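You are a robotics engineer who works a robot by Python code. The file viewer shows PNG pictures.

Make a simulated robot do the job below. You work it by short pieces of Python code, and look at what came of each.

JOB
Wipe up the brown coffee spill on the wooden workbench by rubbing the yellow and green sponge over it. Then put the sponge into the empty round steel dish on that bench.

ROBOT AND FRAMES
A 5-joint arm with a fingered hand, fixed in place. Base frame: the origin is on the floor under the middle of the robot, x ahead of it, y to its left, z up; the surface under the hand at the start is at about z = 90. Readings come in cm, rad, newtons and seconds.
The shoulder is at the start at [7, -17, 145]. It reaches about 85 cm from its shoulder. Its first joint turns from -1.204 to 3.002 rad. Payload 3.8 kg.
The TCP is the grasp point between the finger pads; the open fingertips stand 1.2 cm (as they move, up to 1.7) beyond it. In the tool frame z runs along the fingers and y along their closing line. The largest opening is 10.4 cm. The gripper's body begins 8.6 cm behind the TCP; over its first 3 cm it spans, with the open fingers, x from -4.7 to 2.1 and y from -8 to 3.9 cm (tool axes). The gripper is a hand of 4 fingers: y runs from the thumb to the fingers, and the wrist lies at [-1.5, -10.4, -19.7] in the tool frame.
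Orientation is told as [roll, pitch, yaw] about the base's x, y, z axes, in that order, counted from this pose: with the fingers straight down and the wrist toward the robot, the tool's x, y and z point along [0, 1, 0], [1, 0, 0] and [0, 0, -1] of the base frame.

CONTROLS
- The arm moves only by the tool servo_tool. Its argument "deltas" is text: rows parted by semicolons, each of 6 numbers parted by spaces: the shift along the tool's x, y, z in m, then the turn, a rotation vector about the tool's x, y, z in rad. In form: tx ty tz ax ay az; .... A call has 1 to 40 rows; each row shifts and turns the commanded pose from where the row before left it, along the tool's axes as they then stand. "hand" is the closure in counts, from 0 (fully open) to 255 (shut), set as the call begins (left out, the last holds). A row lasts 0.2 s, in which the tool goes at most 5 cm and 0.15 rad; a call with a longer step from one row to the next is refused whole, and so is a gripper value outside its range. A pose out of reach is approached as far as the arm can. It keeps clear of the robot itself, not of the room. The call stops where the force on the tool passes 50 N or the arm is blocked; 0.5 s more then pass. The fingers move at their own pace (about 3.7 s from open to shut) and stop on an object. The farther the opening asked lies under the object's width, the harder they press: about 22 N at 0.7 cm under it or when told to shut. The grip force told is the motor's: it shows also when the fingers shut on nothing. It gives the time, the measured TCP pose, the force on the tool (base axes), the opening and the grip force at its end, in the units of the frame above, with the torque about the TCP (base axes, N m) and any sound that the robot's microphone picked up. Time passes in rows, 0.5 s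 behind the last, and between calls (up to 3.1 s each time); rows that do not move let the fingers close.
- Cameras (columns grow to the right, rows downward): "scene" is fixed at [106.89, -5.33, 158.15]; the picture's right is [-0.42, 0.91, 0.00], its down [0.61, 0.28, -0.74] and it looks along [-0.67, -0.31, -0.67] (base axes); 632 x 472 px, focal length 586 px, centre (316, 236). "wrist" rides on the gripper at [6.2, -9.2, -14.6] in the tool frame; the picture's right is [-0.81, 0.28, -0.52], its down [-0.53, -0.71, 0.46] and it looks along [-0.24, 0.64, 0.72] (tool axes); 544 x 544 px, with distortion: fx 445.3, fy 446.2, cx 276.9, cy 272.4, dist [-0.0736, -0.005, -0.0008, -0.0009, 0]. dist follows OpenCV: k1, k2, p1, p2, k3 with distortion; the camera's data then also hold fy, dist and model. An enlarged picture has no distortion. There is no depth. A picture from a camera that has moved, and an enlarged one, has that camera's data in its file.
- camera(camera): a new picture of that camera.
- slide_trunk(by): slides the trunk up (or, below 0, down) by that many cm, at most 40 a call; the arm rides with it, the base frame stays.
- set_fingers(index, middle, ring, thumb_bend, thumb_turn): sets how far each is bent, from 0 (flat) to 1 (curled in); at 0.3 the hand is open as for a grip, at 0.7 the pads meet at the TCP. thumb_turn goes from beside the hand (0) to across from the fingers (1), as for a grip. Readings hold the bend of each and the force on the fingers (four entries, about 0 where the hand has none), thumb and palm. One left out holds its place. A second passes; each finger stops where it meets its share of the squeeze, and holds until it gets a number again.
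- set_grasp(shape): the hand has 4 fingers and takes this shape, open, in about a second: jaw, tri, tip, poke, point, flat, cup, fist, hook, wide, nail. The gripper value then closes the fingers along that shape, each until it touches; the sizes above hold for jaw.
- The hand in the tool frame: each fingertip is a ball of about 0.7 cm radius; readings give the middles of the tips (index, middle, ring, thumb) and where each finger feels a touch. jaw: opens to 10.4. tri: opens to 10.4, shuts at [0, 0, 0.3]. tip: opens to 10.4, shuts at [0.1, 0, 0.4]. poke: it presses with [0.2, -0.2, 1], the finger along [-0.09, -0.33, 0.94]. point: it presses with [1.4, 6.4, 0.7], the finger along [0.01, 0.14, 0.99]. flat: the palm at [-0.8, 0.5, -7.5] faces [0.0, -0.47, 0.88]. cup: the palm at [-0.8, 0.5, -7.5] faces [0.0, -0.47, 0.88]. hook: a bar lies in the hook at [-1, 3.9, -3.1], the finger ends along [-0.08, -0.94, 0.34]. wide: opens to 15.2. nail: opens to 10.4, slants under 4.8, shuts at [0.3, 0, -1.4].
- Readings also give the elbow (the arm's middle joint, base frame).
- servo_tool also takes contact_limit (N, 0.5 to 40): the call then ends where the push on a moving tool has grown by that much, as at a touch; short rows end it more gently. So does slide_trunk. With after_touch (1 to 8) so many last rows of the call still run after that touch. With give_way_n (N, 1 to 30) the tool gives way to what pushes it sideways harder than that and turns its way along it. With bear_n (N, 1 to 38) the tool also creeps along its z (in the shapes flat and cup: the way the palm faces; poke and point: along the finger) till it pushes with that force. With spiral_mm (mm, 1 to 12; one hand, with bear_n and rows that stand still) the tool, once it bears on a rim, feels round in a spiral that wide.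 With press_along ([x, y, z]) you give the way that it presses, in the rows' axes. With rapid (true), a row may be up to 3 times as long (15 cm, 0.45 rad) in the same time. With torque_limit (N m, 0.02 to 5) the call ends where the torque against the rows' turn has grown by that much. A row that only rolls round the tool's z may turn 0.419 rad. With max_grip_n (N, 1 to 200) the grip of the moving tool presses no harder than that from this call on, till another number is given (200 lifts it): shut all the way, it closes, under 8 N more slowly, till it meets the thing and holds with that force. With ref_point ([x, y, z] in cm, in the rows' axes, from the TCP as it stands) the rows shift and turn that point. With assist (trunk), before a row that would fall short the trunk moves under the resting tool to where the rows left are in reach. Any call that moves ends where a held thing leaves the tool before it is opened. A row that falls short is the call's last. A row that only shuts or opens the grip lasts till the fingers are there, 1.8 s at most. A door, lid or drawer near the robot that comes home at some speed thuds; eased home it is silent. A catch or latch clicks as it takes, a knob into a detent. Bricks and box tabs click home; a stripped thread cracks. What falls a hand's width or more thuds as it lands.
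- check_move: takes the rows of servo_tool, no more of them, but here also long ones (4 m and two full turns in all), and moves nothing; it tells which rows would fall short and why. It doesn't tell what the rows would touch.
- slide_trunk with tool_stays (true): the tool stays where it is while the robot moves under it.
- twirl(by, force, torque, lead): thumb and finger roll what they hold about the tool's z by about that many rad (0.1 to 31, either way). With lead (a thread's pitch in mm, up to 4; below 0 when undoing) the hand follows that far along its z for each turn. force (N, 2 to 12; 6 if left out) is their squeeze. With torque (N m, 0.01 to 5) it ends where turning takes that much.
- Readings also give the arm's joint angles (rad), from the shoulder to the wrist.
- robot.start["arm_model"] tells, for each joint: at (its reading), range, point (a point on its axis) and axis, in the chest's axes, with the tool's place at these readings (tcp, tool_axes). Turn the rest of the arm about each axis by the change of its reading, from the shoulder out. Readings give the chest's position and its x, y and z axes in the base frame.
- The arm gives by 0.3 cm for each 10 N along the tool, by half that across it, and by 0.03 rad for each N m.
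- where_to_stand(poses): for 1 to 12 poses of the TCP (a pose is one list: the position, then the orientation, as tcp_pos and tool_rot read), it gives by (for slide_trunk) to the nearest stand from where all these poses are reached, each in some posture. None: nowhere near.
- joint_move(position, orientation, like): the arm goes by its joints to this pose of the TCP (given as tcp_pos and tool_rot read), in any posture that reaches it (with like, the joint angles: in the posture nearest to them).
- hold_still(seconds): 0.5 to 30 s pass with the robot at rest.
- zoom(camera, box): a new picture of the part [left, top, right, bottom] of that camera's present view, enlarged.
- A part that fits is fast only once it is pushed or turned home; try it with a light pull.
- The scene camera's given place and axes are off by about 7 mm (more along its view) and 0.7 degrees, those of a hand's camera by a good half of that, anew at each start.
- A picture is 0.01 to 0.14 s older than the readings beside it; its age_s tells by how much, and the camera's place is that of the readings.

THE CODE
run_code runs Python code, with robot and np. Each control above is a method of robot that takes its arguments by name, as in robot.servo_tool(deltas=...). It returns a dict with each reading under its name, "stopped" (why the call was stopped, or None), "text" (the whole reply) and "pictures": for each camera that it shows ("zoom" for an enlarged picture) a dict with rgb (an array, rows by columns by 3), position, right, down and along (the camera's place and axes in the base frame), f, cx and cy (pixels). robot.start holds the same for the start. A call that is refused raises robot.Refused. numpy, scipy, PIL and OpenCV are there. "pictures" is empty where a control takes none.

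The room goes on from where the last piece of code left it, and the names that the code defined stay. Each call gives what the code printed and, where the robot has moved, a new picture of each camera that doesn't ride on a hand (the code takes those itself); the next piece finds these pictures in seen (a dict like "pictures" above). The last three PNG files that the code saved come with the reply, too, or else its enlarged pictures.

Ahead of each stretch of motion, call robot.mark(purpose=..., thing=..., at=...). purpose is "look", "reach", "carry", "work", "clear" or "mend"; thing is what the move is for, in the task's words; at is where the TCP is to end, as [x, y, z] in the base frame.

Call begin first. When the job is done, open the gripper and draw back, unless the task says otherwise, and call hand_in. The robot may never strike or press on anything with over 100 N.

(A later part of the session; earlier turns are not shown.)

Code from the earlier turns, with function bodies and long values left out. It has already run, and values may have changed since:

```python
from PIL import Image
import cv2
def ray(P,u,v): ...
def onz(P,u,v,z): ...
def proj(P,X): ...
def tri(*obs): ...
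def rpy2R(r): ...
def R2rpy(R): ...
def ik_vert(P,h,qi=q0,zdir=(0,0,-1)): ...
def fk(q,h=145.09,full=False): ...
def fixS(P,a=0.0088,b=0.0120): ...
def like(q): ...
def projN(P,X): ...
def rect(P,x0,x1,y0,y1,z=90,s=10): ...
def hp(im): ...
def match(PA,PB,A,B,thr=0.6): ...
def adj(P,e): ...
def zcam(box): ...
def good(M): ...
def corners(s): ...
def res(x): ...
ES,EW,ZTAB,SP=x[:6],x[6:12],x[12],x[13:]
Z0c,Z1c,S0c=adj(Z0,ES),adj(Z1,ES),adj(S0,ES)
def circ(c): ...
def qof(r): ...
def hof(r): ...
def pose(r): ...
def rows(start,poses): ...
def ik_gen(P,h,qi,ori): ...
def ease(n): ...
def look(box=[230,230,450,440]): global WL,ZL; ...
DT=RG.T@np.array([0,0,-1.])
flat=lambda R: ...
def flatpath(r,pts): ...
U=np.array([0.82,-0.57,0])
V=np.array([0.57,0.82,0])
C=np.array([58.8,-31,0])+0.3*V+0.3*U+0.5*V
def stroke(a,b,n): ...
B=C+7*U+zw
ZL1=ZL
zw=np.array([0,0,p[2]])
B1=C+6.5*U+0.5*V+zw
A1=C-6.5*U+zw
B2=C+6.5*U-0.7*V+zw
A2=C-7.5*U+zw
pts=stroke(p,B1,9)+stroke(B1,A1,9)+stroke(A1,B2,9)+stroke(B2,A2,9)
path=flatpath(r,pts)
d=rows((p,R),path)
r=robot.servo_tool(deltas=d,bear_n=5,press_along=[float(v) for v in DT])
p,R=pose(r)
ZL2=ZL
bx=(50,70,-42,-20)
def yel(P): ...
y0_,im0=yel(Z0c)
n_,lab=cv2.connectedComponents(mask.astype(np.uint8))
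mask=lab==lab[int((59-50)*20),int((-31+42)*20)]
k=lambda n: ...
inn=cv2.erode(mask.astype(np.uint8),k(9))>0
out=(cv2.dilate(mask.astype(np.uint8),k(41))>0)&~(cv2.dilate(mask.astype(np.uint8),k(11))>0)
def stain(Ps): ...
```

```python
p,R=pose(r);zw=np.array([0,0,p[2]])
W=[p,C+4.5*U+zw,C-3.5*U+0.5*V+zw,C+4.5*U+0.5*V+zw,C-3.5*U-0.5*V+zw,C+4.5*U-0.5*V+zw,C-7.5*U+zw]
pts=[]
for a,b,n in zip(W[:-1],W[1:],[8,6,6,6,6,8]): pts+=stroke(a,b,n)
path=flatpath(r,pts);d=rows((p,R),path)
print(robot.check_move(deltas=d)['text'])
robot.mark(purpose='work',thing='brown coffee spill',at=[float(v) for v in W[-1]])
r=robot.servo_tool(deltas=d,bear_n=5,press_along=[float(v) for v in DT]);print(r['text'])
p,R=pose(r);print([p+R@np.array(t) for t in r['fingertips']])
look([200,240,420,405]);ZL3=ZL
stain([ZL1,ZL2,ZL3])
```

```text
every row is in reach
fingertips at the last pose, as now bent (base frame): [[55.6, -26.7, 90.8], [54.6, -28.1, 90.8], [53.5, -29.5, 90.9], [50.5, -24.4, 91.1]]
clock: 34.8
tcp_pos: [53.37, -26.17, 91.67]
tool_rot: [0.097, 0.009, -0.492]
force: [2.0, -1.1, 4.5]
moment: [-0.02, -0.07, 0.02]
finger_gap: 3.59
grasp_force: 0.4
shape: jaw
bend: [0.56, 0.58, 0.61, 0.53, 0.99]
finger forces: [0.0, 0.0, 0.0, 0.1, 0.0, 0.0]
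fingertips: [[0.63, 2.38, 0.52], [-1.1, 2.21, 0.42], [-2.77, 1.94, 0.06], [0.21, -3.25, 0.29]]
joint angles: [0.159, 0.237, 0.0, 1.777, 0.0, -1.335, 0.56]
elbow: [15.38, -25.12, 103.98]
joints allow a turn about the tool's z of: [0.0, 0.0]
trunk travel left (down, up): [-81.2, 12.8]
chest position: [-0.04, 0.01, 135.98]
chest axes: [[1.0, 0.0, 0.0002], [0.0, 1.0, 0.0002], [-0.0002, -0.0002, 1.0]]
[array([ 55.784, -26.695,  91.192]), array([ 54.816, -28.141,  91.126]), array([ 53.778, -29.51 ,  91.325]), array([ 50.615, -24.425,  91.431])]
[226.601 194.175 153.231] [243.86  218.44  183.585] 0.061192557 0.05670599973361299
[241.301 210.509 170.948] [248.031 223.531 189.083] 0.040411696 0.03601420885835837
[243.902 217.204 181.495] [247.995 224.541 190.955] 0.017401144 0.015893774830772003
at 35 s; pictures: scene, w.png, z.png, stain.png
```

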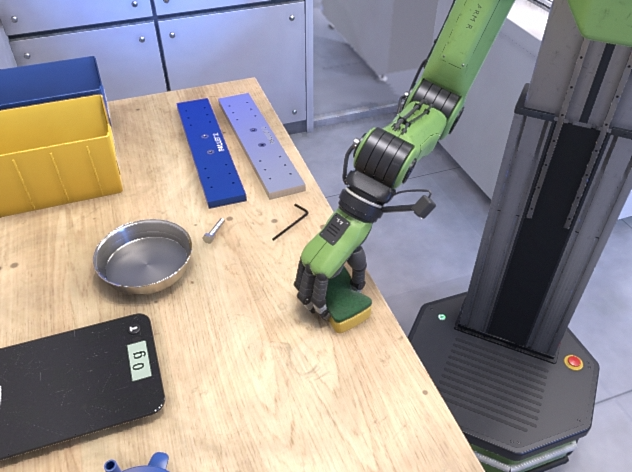

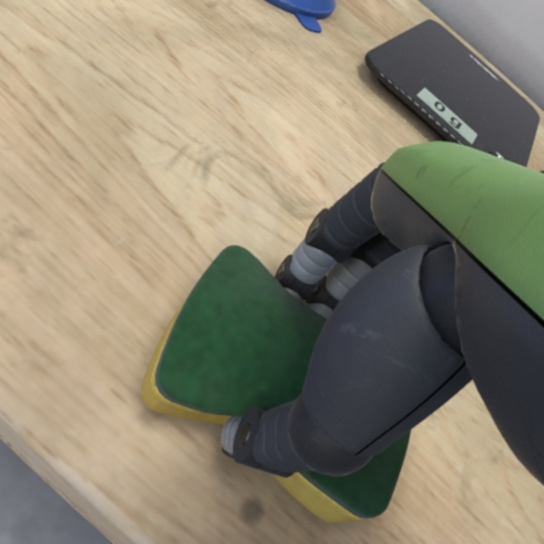

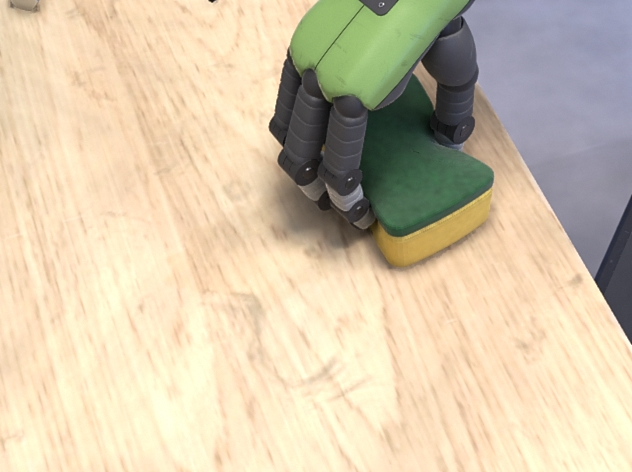

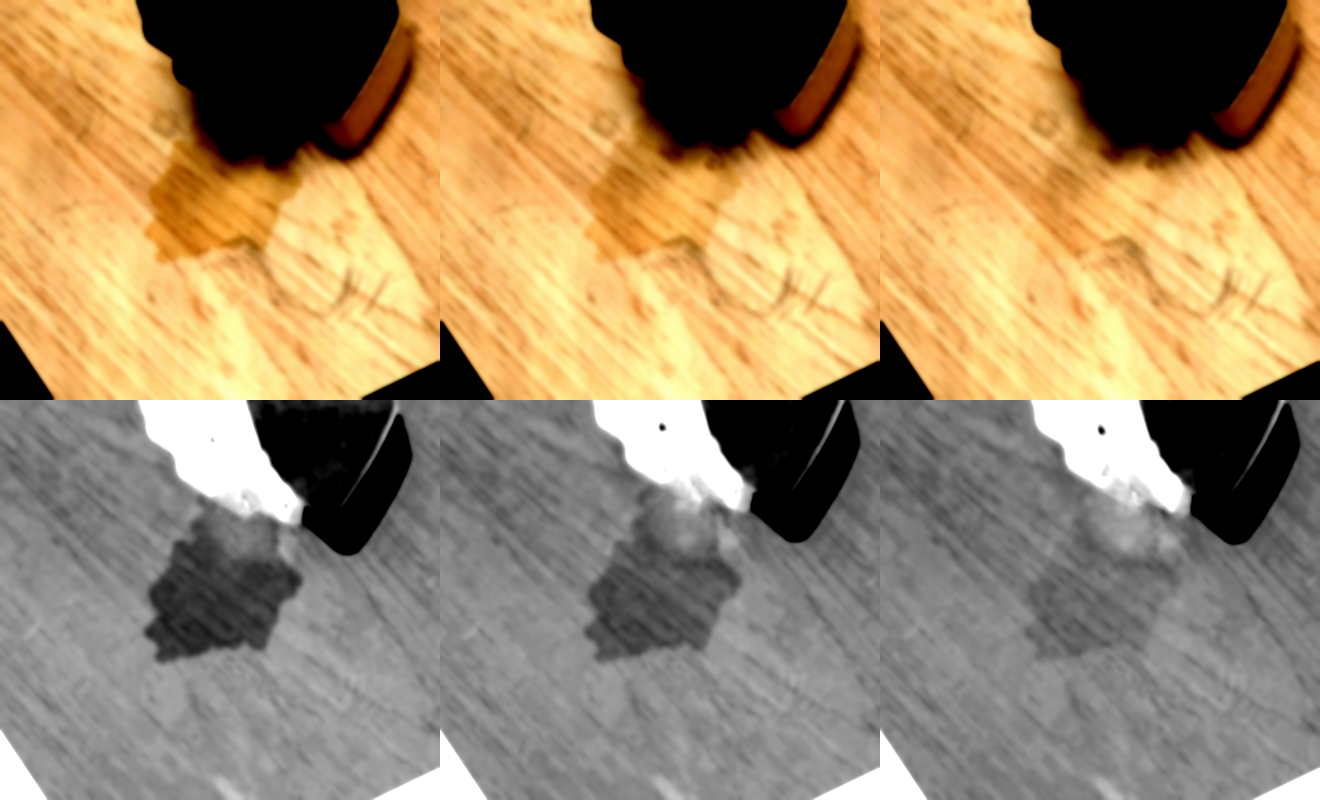

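```python
p,R=pose(r);zw=np.array([0,0,p[2]])
W=[p,C+5*U+zw,C-4*U+0.5*V+zw,C+5*U+0.3*V+zw,C-4*U-0.5*V+zw,C+7*U-0.7*V+zw]
pts=[]
for a,b,n in zip(W[:-1],W[1:],[8,6,6,6,7]): pts+=stroke(a,b,n)
path=flatpath(r,pts);d=rows((p,R),path)
robot.mark(purpose='work',thing='brown coffee spill',at=[float(v) for v in W[-1]])
r=robot.servo_tool(deltas=d,bear_n=5,press_along=[float(v) for v in DT]);print(r['text'])
p,R=pose(r)
look([170,240,390,405])
# sponge's place in the hand
for uv in [(233,246),(154,385),(372,516),(409,432)]:
    X=onz(WL,*uv,92.9);print(X,R.T@(X-p))
```

```text
clock: 41.9
tcp_pos: [64.61, -34.53, 91.5]
tool_rot: [0.098, 0.014, -0.652]
force: [-2.6, 3.6, 5.3]
moment: [0.06, 0.08, -0.01]
finger_gap: 3.72
grasp_force: 0.3
shape: jaw
bend: [0.57, 0.59, 0.61, 0.51, 0.99]
finger forces: [0.0, 0.0, 0.0, 0.0, 0.0, 0.0]
fingertips: [[0.64, 2.28, 0.48], [-1.13, 2.09, 0.33], [-2.77, 1.94, 0.06], [0.14, -3.51, 0.27]]
joint angles: [0.55, 0.3, 0.0, 1.145, 0.0, -1.126, 0.602]
elbow: [26.44, -27.02, 109.74]
joints allow a turn about the tool's z of: [0.0, 0.0]
trunk travel left (down, up): [-81.2, 12.8]
chest position: [-0.12, 0.08, 136.0]
chest axes: [[1.0, 0.0, 0.0013], [0.0, 1.0, -0.0007], [-0.0013, 0.0007, 1.0]]
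[ 69.233 -33.393  92.9  ] [ 3.832  2.964 -1.072]
[ 64.272 -29.265  92.9  ] [ 4.093 -3.482 -0.955]
[ 58.49  -35.462  92.9  ] [-4.302 -4.318 -1.769]
[ 60.615 -38.462  92.9  ] [-5.387 -0.809 -1.925]
at 42 s; pictures: scene, w.png, z.png
```

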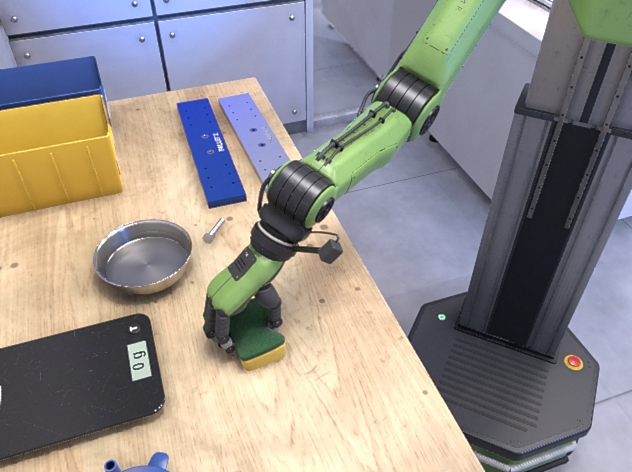

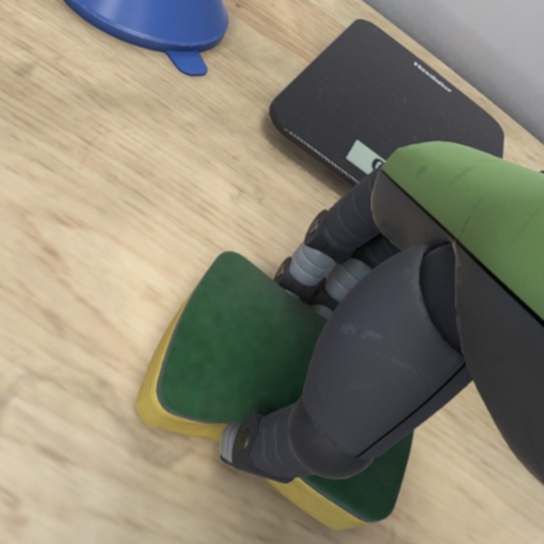

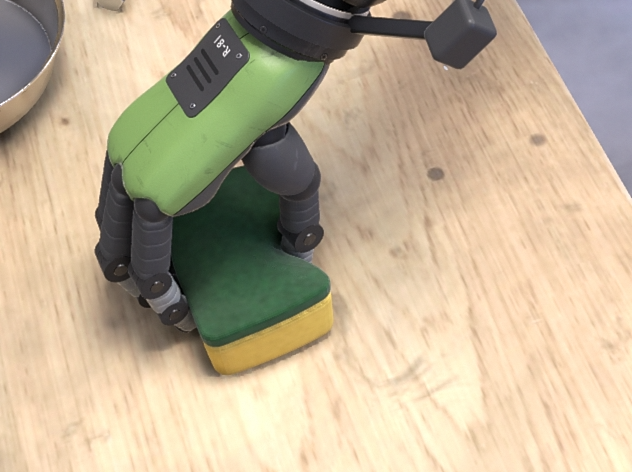

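```python
DISH=np.array([58.65,-56.75,0]);yd=np.radians(-70.5);ty=np.array([np.cos(yd),np.sin(yd),0]);tx=np.array([-ty[1],ty[0],0])
PD=DISH+0.6*tx-0.1*ty
p,R=pose(r);E=PD+[0,0,98.5]
ctrl=np.array([p,p+[0,0,10],(p+E)/2*[1,1,0]+[0,0,101.5],E+[0,0,3.5],E])
from math import comb
def bez(c,t): n=len(c)-1;return sum(comb(n,i)*t**i*(1-t)**(n-i)*c[i] for i in range(n+1))
ts=np.arange(1,15)/14;ts=0.5*ts+0.5*ease(14)
pts=[bez(ctrl,t) for t in ts];print(np.array(pts))
path=flatpath(r,pts);d=rows((p,R),path)
ck=robot.check_move(deltas=d)['text'];print(ck)
assert ck.startswith('every row')
robot.mark(purpose='carry',thing='yellow and green sponge',at=[float(PD[0]),float(PD[1]),92.2])
r=robot.servo_tool(deltas=d);print(r['text'],E)
look([200,240,420,405]);ZL4=ZL
stain([ZL2,ZL3,ZL4])
look([70,170,250,305])
```

```text
[[ 64.581 -34.648  93.112]
 [ 64.461 -35.134  94.915]
 [ 64.21  -36.145  96.672]
 [ 63.81  -37.76   98.21 ]
 [ 63.267 -39.953  99.429]
 [ 62.612 -42.599 100.293]
 [ 61.896 -45.493 100.812]
 [ 61.18  -48.386 101.021]
 [ 60.525 -51.032 100.964]
 [ 59.982 -53.225 100.686]
 [ 59.582 -54.84  100.235]
 [ 59.332 -55.852  99.668]
 [ 59.211 -56.337  99.059]
 [ 59.182 -56.455  98.5  ]]
every row is in reach
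fingertips at the last pose, as now bent (base frame): [[60.5, -58.9, 97.8], [58.9, -59.1, 97.7], [57.1, -59.4, 97.8], [58.5, -53.4, 98.0]]
clock: 45.2
tcp_pos: [59.3, -56.96, 98.11]
tool_rot: [0.101, 0.01, -1.292]
force: [0.2, -1.1, 0.2]
moment: [0.02, -0.01, 0.02]
finger_gap: 3.66
grasp_force: 0.1
shape: jaw
bend: [0.57, 0.58, 0.6, 0.51, 0.99]
finger forces: [0.1, 0.0, 0.0, 0.0, 0.0, 0.1]
fingertips: [[0.6, 2.42, 0.46], [-1.03, 2.14, 0.36], [-2.75, 1.96, 0.09], [0.19, -3.46, 0.27]]
joint angles: [0.693, 0.62, 0.0, 0.922, 0.0, -1.253, 1.011]
elbow: [26.77, -36.54, 116.21]
joints allow a turn about the tool's z of: [0.0, 0.0]
trunk travel left (down, up): [-81.2, 12.8]
chest position: [-0.01, -0.13, 136.21]
chest axes: [[1.0, 0.0, 0.0], [0.0, 1.0, 0.0003], [0.0, -0.0003, 1.0]] [ 59.182 -56.455  98.5  ]
[241.301 210.509 170.948] [248.031 223.531 189.083] 0.040411696 0.03601420885835837
[243.902 217.204 181.495] [247.995 224.541 190.955] 0.017401144 0.015893774830772003
[254.705 236.785 200.008] [253.816 237.331 202.1  ] 0.008209527 0.008044003952445266
at 45 s; pictures: scene, stain.png, w.png, z.png
```

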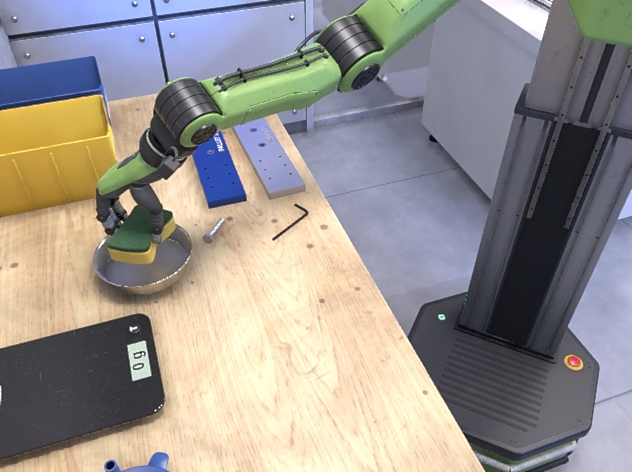

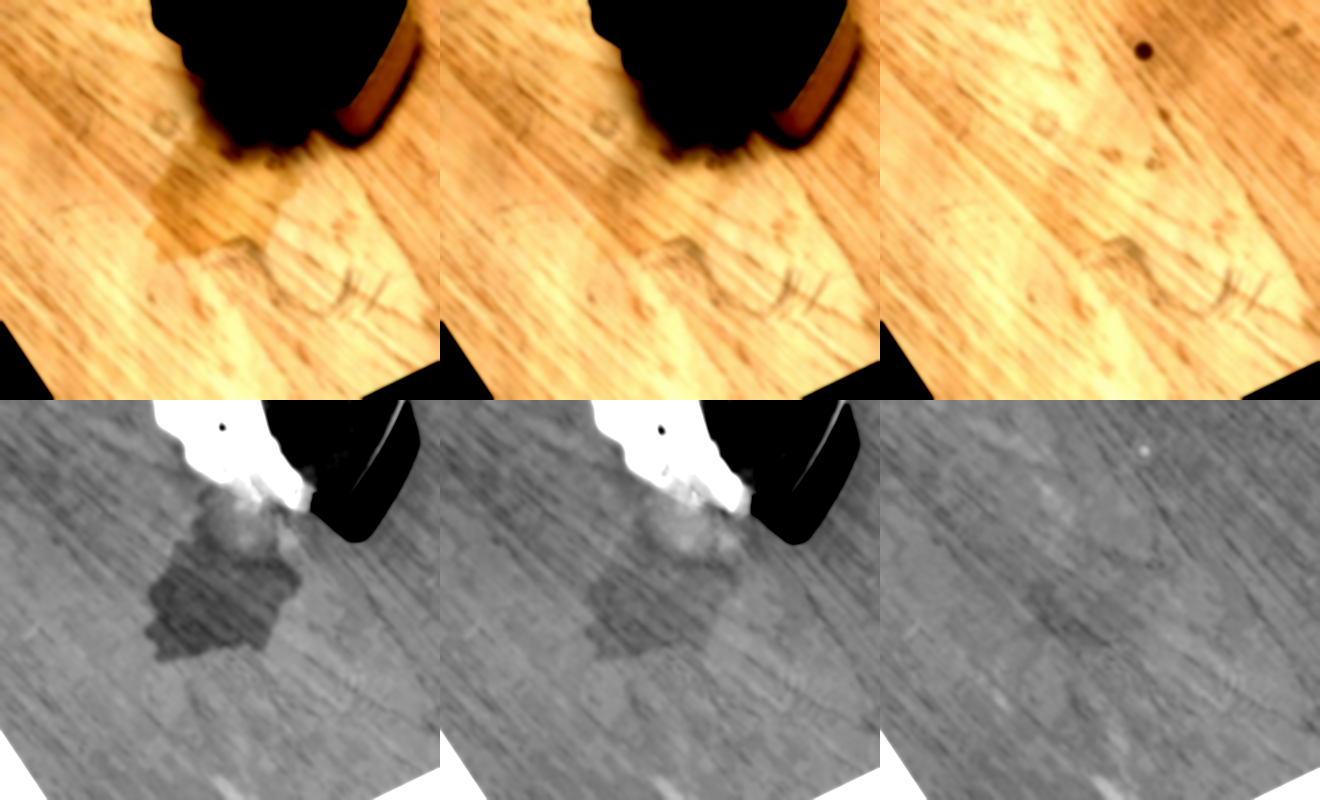

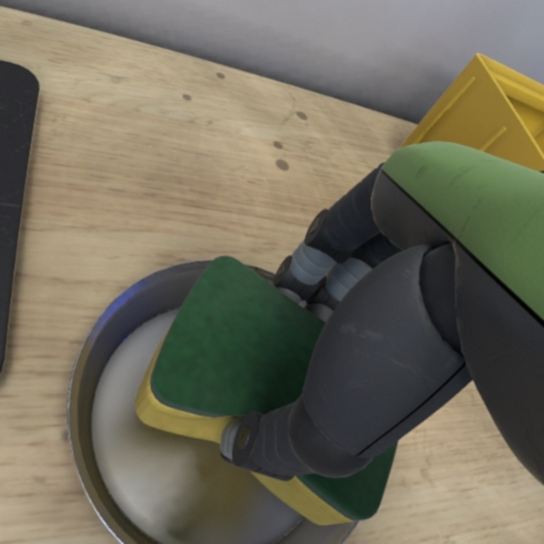

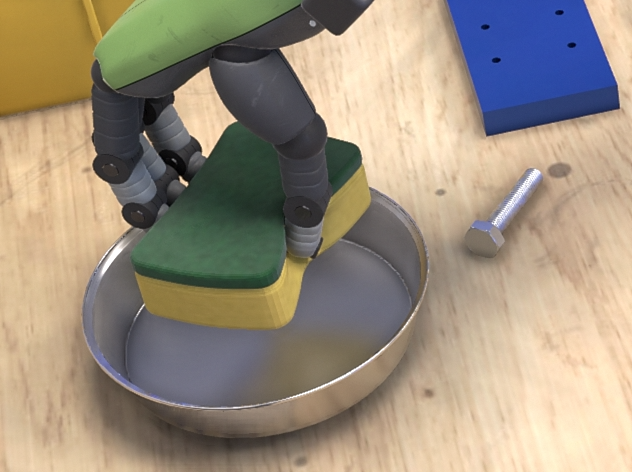

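```python
rim=[(68,410),(78,360),(105,312),(145,277),(195,261),(260,269),(80,478),(115,535),(352,530)]
for zz in (93.5,94,94.5): print(zz,circ(np.array([onz(WL,*uv,zz) for uv in rim])))
cw,rw=circ(np.array([onz(WL,*uv,94) for uv in rim]))
assert np.linalg.norm(cw-DISH[:2])<0.8
D2=np.r_[(cw+DISH[:2])/2,0];PD=D2+0.6*tx-0.1*ty
p,R=pose(r);E=PD+[0,0,92.1]
pts=[np.r_[p[:2]+(E-p)[:2]*min(1,s/0.5),p[2]+(E-p)[2]*s] for s in ease(7)]
path=flatpath(r,pts);d=rows((p,R),path)
ck=robot.check_move(deltas=d)['text'];print(ck);assert ck.startswith('every row')
robot.mark(purpose='carry',thing='yellow and green sponge',at=[float(v) for v in E])
r=robot.servo_tool(deltas=d);print(r['text'],E)
look([70,180,250,315])
```

```text
93.5 (array([ 58.638, -56.889]), np.float64(7.796876174487906))
94 (array([ 58.707, -56.639]), np.float64(7.597849074113872))
94.5 (array([ 58.776, -56.39 ]), np.float64(7.398821973740204))
every row is in reach
fingertips at the last pose, as now bent (base frame): [[60.7, -58.3, 91.7], [59.0, -58.7, 91.7], [57.3, -59.1, 91.8], [58.2, -53.0, 91.9]]
clock: 46.9
tcp_pos: [59.42, -56.19, 92.82]
tool_rot: [0.104, 0.002, -1.201]
force: [-0.7, 0.5, 9.4]
moment: [0.03, 0.01, 0.0]
finger_gap: 3.73
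grasp_force: 0.6
shape: jaw
bend: [0.57, 0.59, 0.6, 0.51, 0.99]
finger forces: [0.0, 0.0, 0.0, 0.0, 0.1, 0.0]
fingertips: [[0.55, 2.38, 0.42], [-1.03, 2.14, 0.36], [-2.75, 1.96, 0.09], [0.19, -3.46, 0.27]]
joint angles: [0.675, 0.583, 0.0, 0.771, 0.0, -1.045, 0.958]
elbow: [26.68, -35.5, 115.72]
joints allow a turn about the tool's z of: [0.0, 0.0]
trunk travel left (down, up): [-81.2, 12.8]
chest position: [-0.19, 0.17, 136.01]
chest axes: [[1.0, -0.0001, 0.0013], [0.0001, 1.0, -0.0009], [-0.0013, 0.0009, 1.0]] [ 59.211 -56.4    92.1  ]
at 47 s; pictures: scene, w.png, z.png
```

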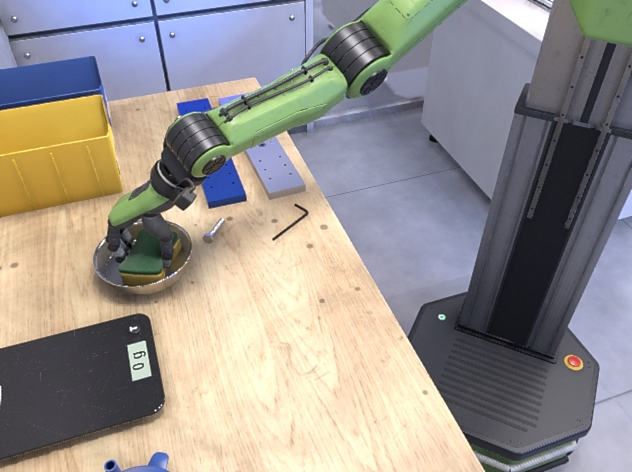

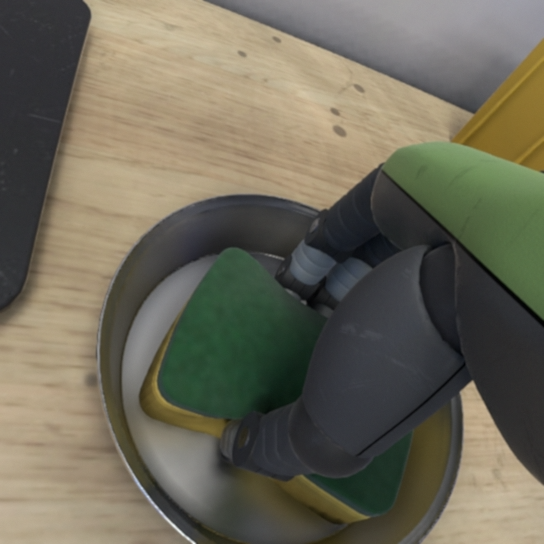

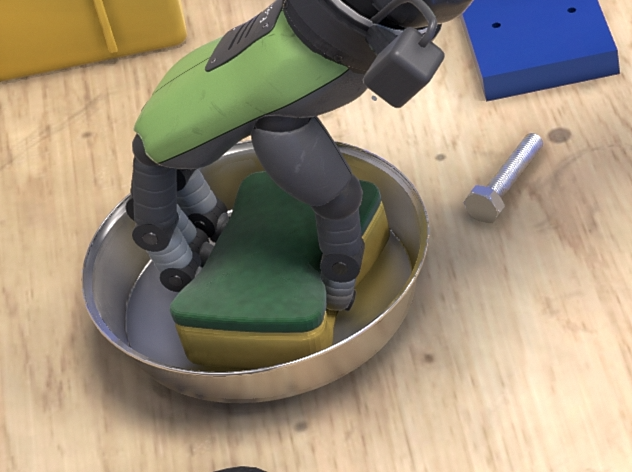

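```python
p,R=pose(r)
pts=[p+[0,0,0.4],p+[0,0,0.8]]+[p+[0,0,0.8]]*3
path=[(P,R) for P in pts]
robot.mark(purpose='clear',thing='yellow and green sponge',at=[55.,-50.,110.])
r=robot.servo_tool(deltas=rows((p,R),path),hand=62);print(r['text'])
look([70,180,250,315])
```

```text
clock: 48.9
tcp_pos: [59.43, -56.26, 92.94]
tool_rot: [0.096, 0.001, -1.204]
force: [0.1, 0.0, 0.4]
mean force: [-0.08, -0.08, -0.07]
moment: [-0.03, -0.02, -0.01]
finger_gap: 7.74
grasp_force: 0.0
shape: jaw
bend: [0.4, 0.4, 0.4, 0.41, 0.99]
finger forces: [0.1, 0.1, 0.0, 0.0, 0.0, 0.1]
fingertips: [[0.63, 4.66, 0.43], [-1.07, 4.69, 0.39], [-2.83, 4.68, 0.0], [-0.01, -4.62, 0.32]]
joint angles: [0.663, 0.585, 0.0, 0.806, 0.0, -1.073, 0.963]
elbow: [26.77, -35.67, 115.6]
joints allow a turn about the tool's z of: [0.0, 0.0]
trunk travel left (down, up): [-81.2, 12.8]
chest position: [-0.02, -0.04, 135.93]
chest axes: [[1.0, 0.0, 0.0], [0.0, 1.0, 0.0002], [0.0, -0.0002, 1.0]]
at 49 s; pictures: scene, w.png, z.png
```

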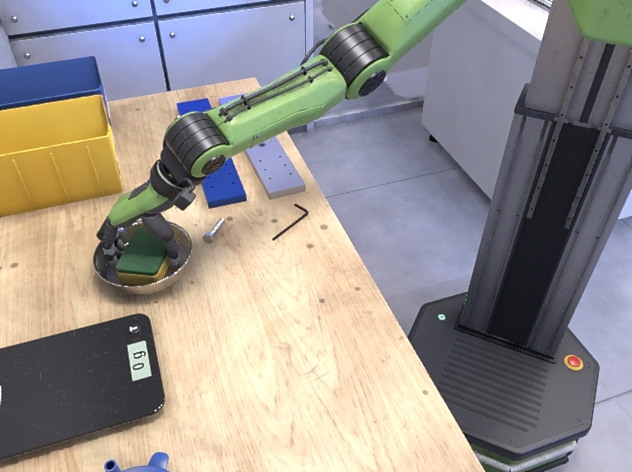

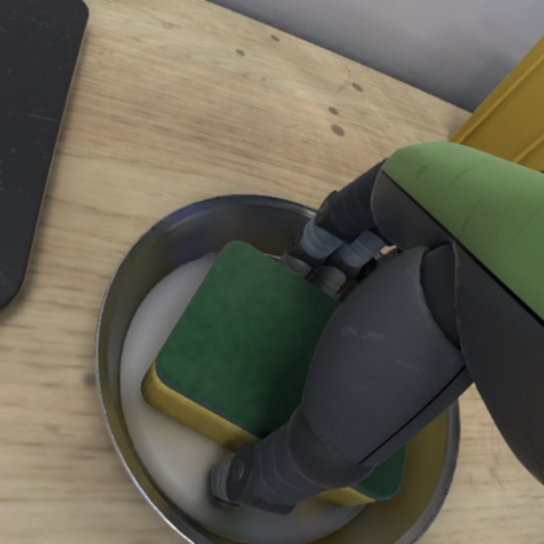

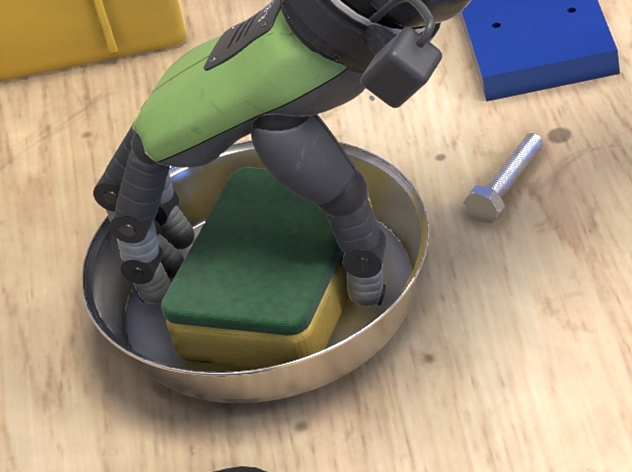

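```python
p,R=pose(r);M=p+[0,0,8];E=np.array([56.,-49.,112.])
pts1=[p+(M-p)*s for s in (0.08,0.25,0.5,0.77,1)]
pts2=[bez(np.array([M,M+[0,0,6],E]),s) for s in ease(8)]
path=flatpath(r,pts1+pts2)
ck=robot.check_move(deltas=rows((p,R),path))['text'];print(ck);assert ck.startswith('every row')
robot.mark(purpose='clear',thing='yellow and green sponge',at=[float(v) for v in E])
r=robot.servo_tool(deltas=rows((p,R),path[:5]));print(r['tcp_pos'],r['force'],r['stopped'])
assert r['stopped'] is None
r=robot.servo_tool(deltas=rows(path[4],path[5:]),hand=0);print(r['text'])
look([70,190,250,325])
ZF=robot.zoom(camera='scene',box=[200,240,440,420])['pictures']['zoom'];Image.fromarray(ZF['rgb']).save('zf.png')
```

```text
every row is in reach
fingertips at the last pose, as now bent (base frame): [[57.4, -53.6, 111.7], [55.7, -53.9, 111.5], [54.1, -54.4, 111.7], [54.6, -44.6, 111.8]]
[59.28, -56.16, 101.05] [-0.4, 0.3, -0.7] None
clock: 52.9
tcp_pos: [55.82, -49.11, 112.21]
tool_rot: [0.096, 0.004, -1.347]
force: [-0.8, -0.5, -0.4]
moment: [0.01, 0.01, -0.01]
finger_gap: 10.41
grasp_force: 0.0
shape: jaw
bend: [0.3, 0.3, 0.3, 0.3, 0.97]
finger forces: [0.0, 0.1, 0.1, 0.1, 0.0, 0.0]
fingertips: [[0.63, 5.8, 0.36], [-1.09, 5.9, 0.39], [-2.81, 6.08, -0.04], [0.04, -5.9, 0.19]]
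joint angles: [0.668, 0.646, 0.0, 1.539, 0.0, -1.878, 1.056]
elbow: [26.12, -37.31, 116.69]
joints allow a turn about the tool's z of: [0.0, 0.0]
trunk travel left (down, up): [-81.2, 12.8]
chest position: [-0.03, -0.04, 135.93]
chest axes: [[1.0, 0.0, 0.0], [0.0, 1.0, 0.0003], [0.0, -0.0003, 1.0]]
at 53 s; pictures: scene, w.png, z.png, zf.png
```

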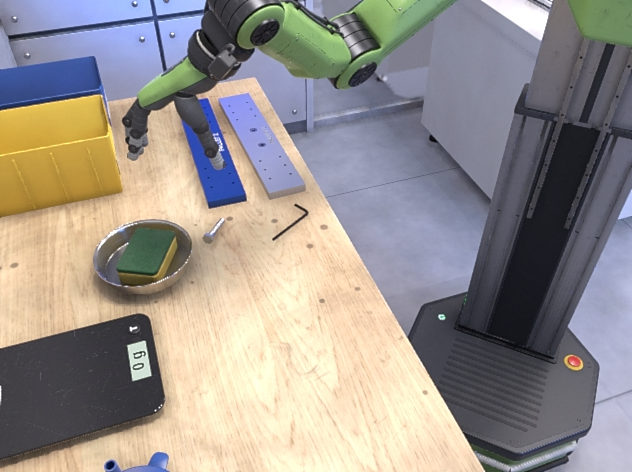

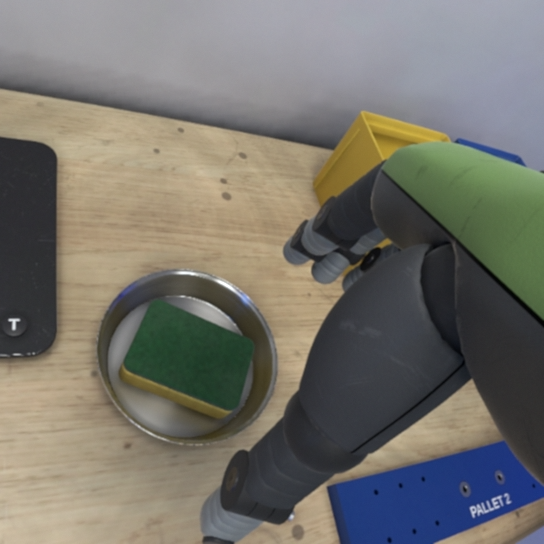

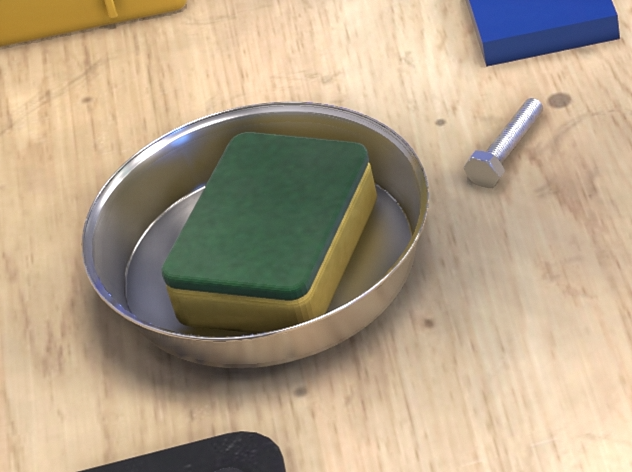

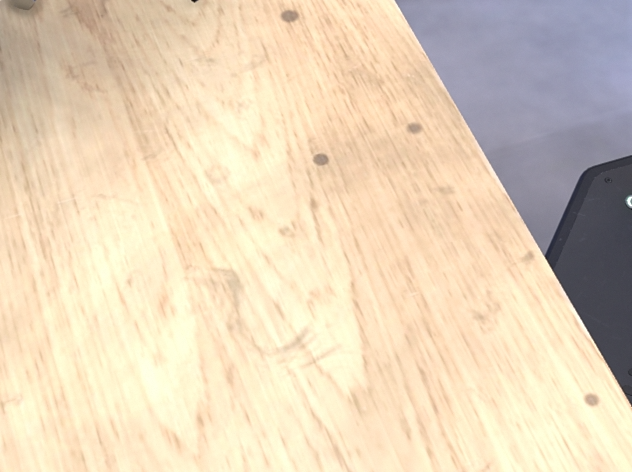

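Request:
hand_in()

```text
Handed in.
```

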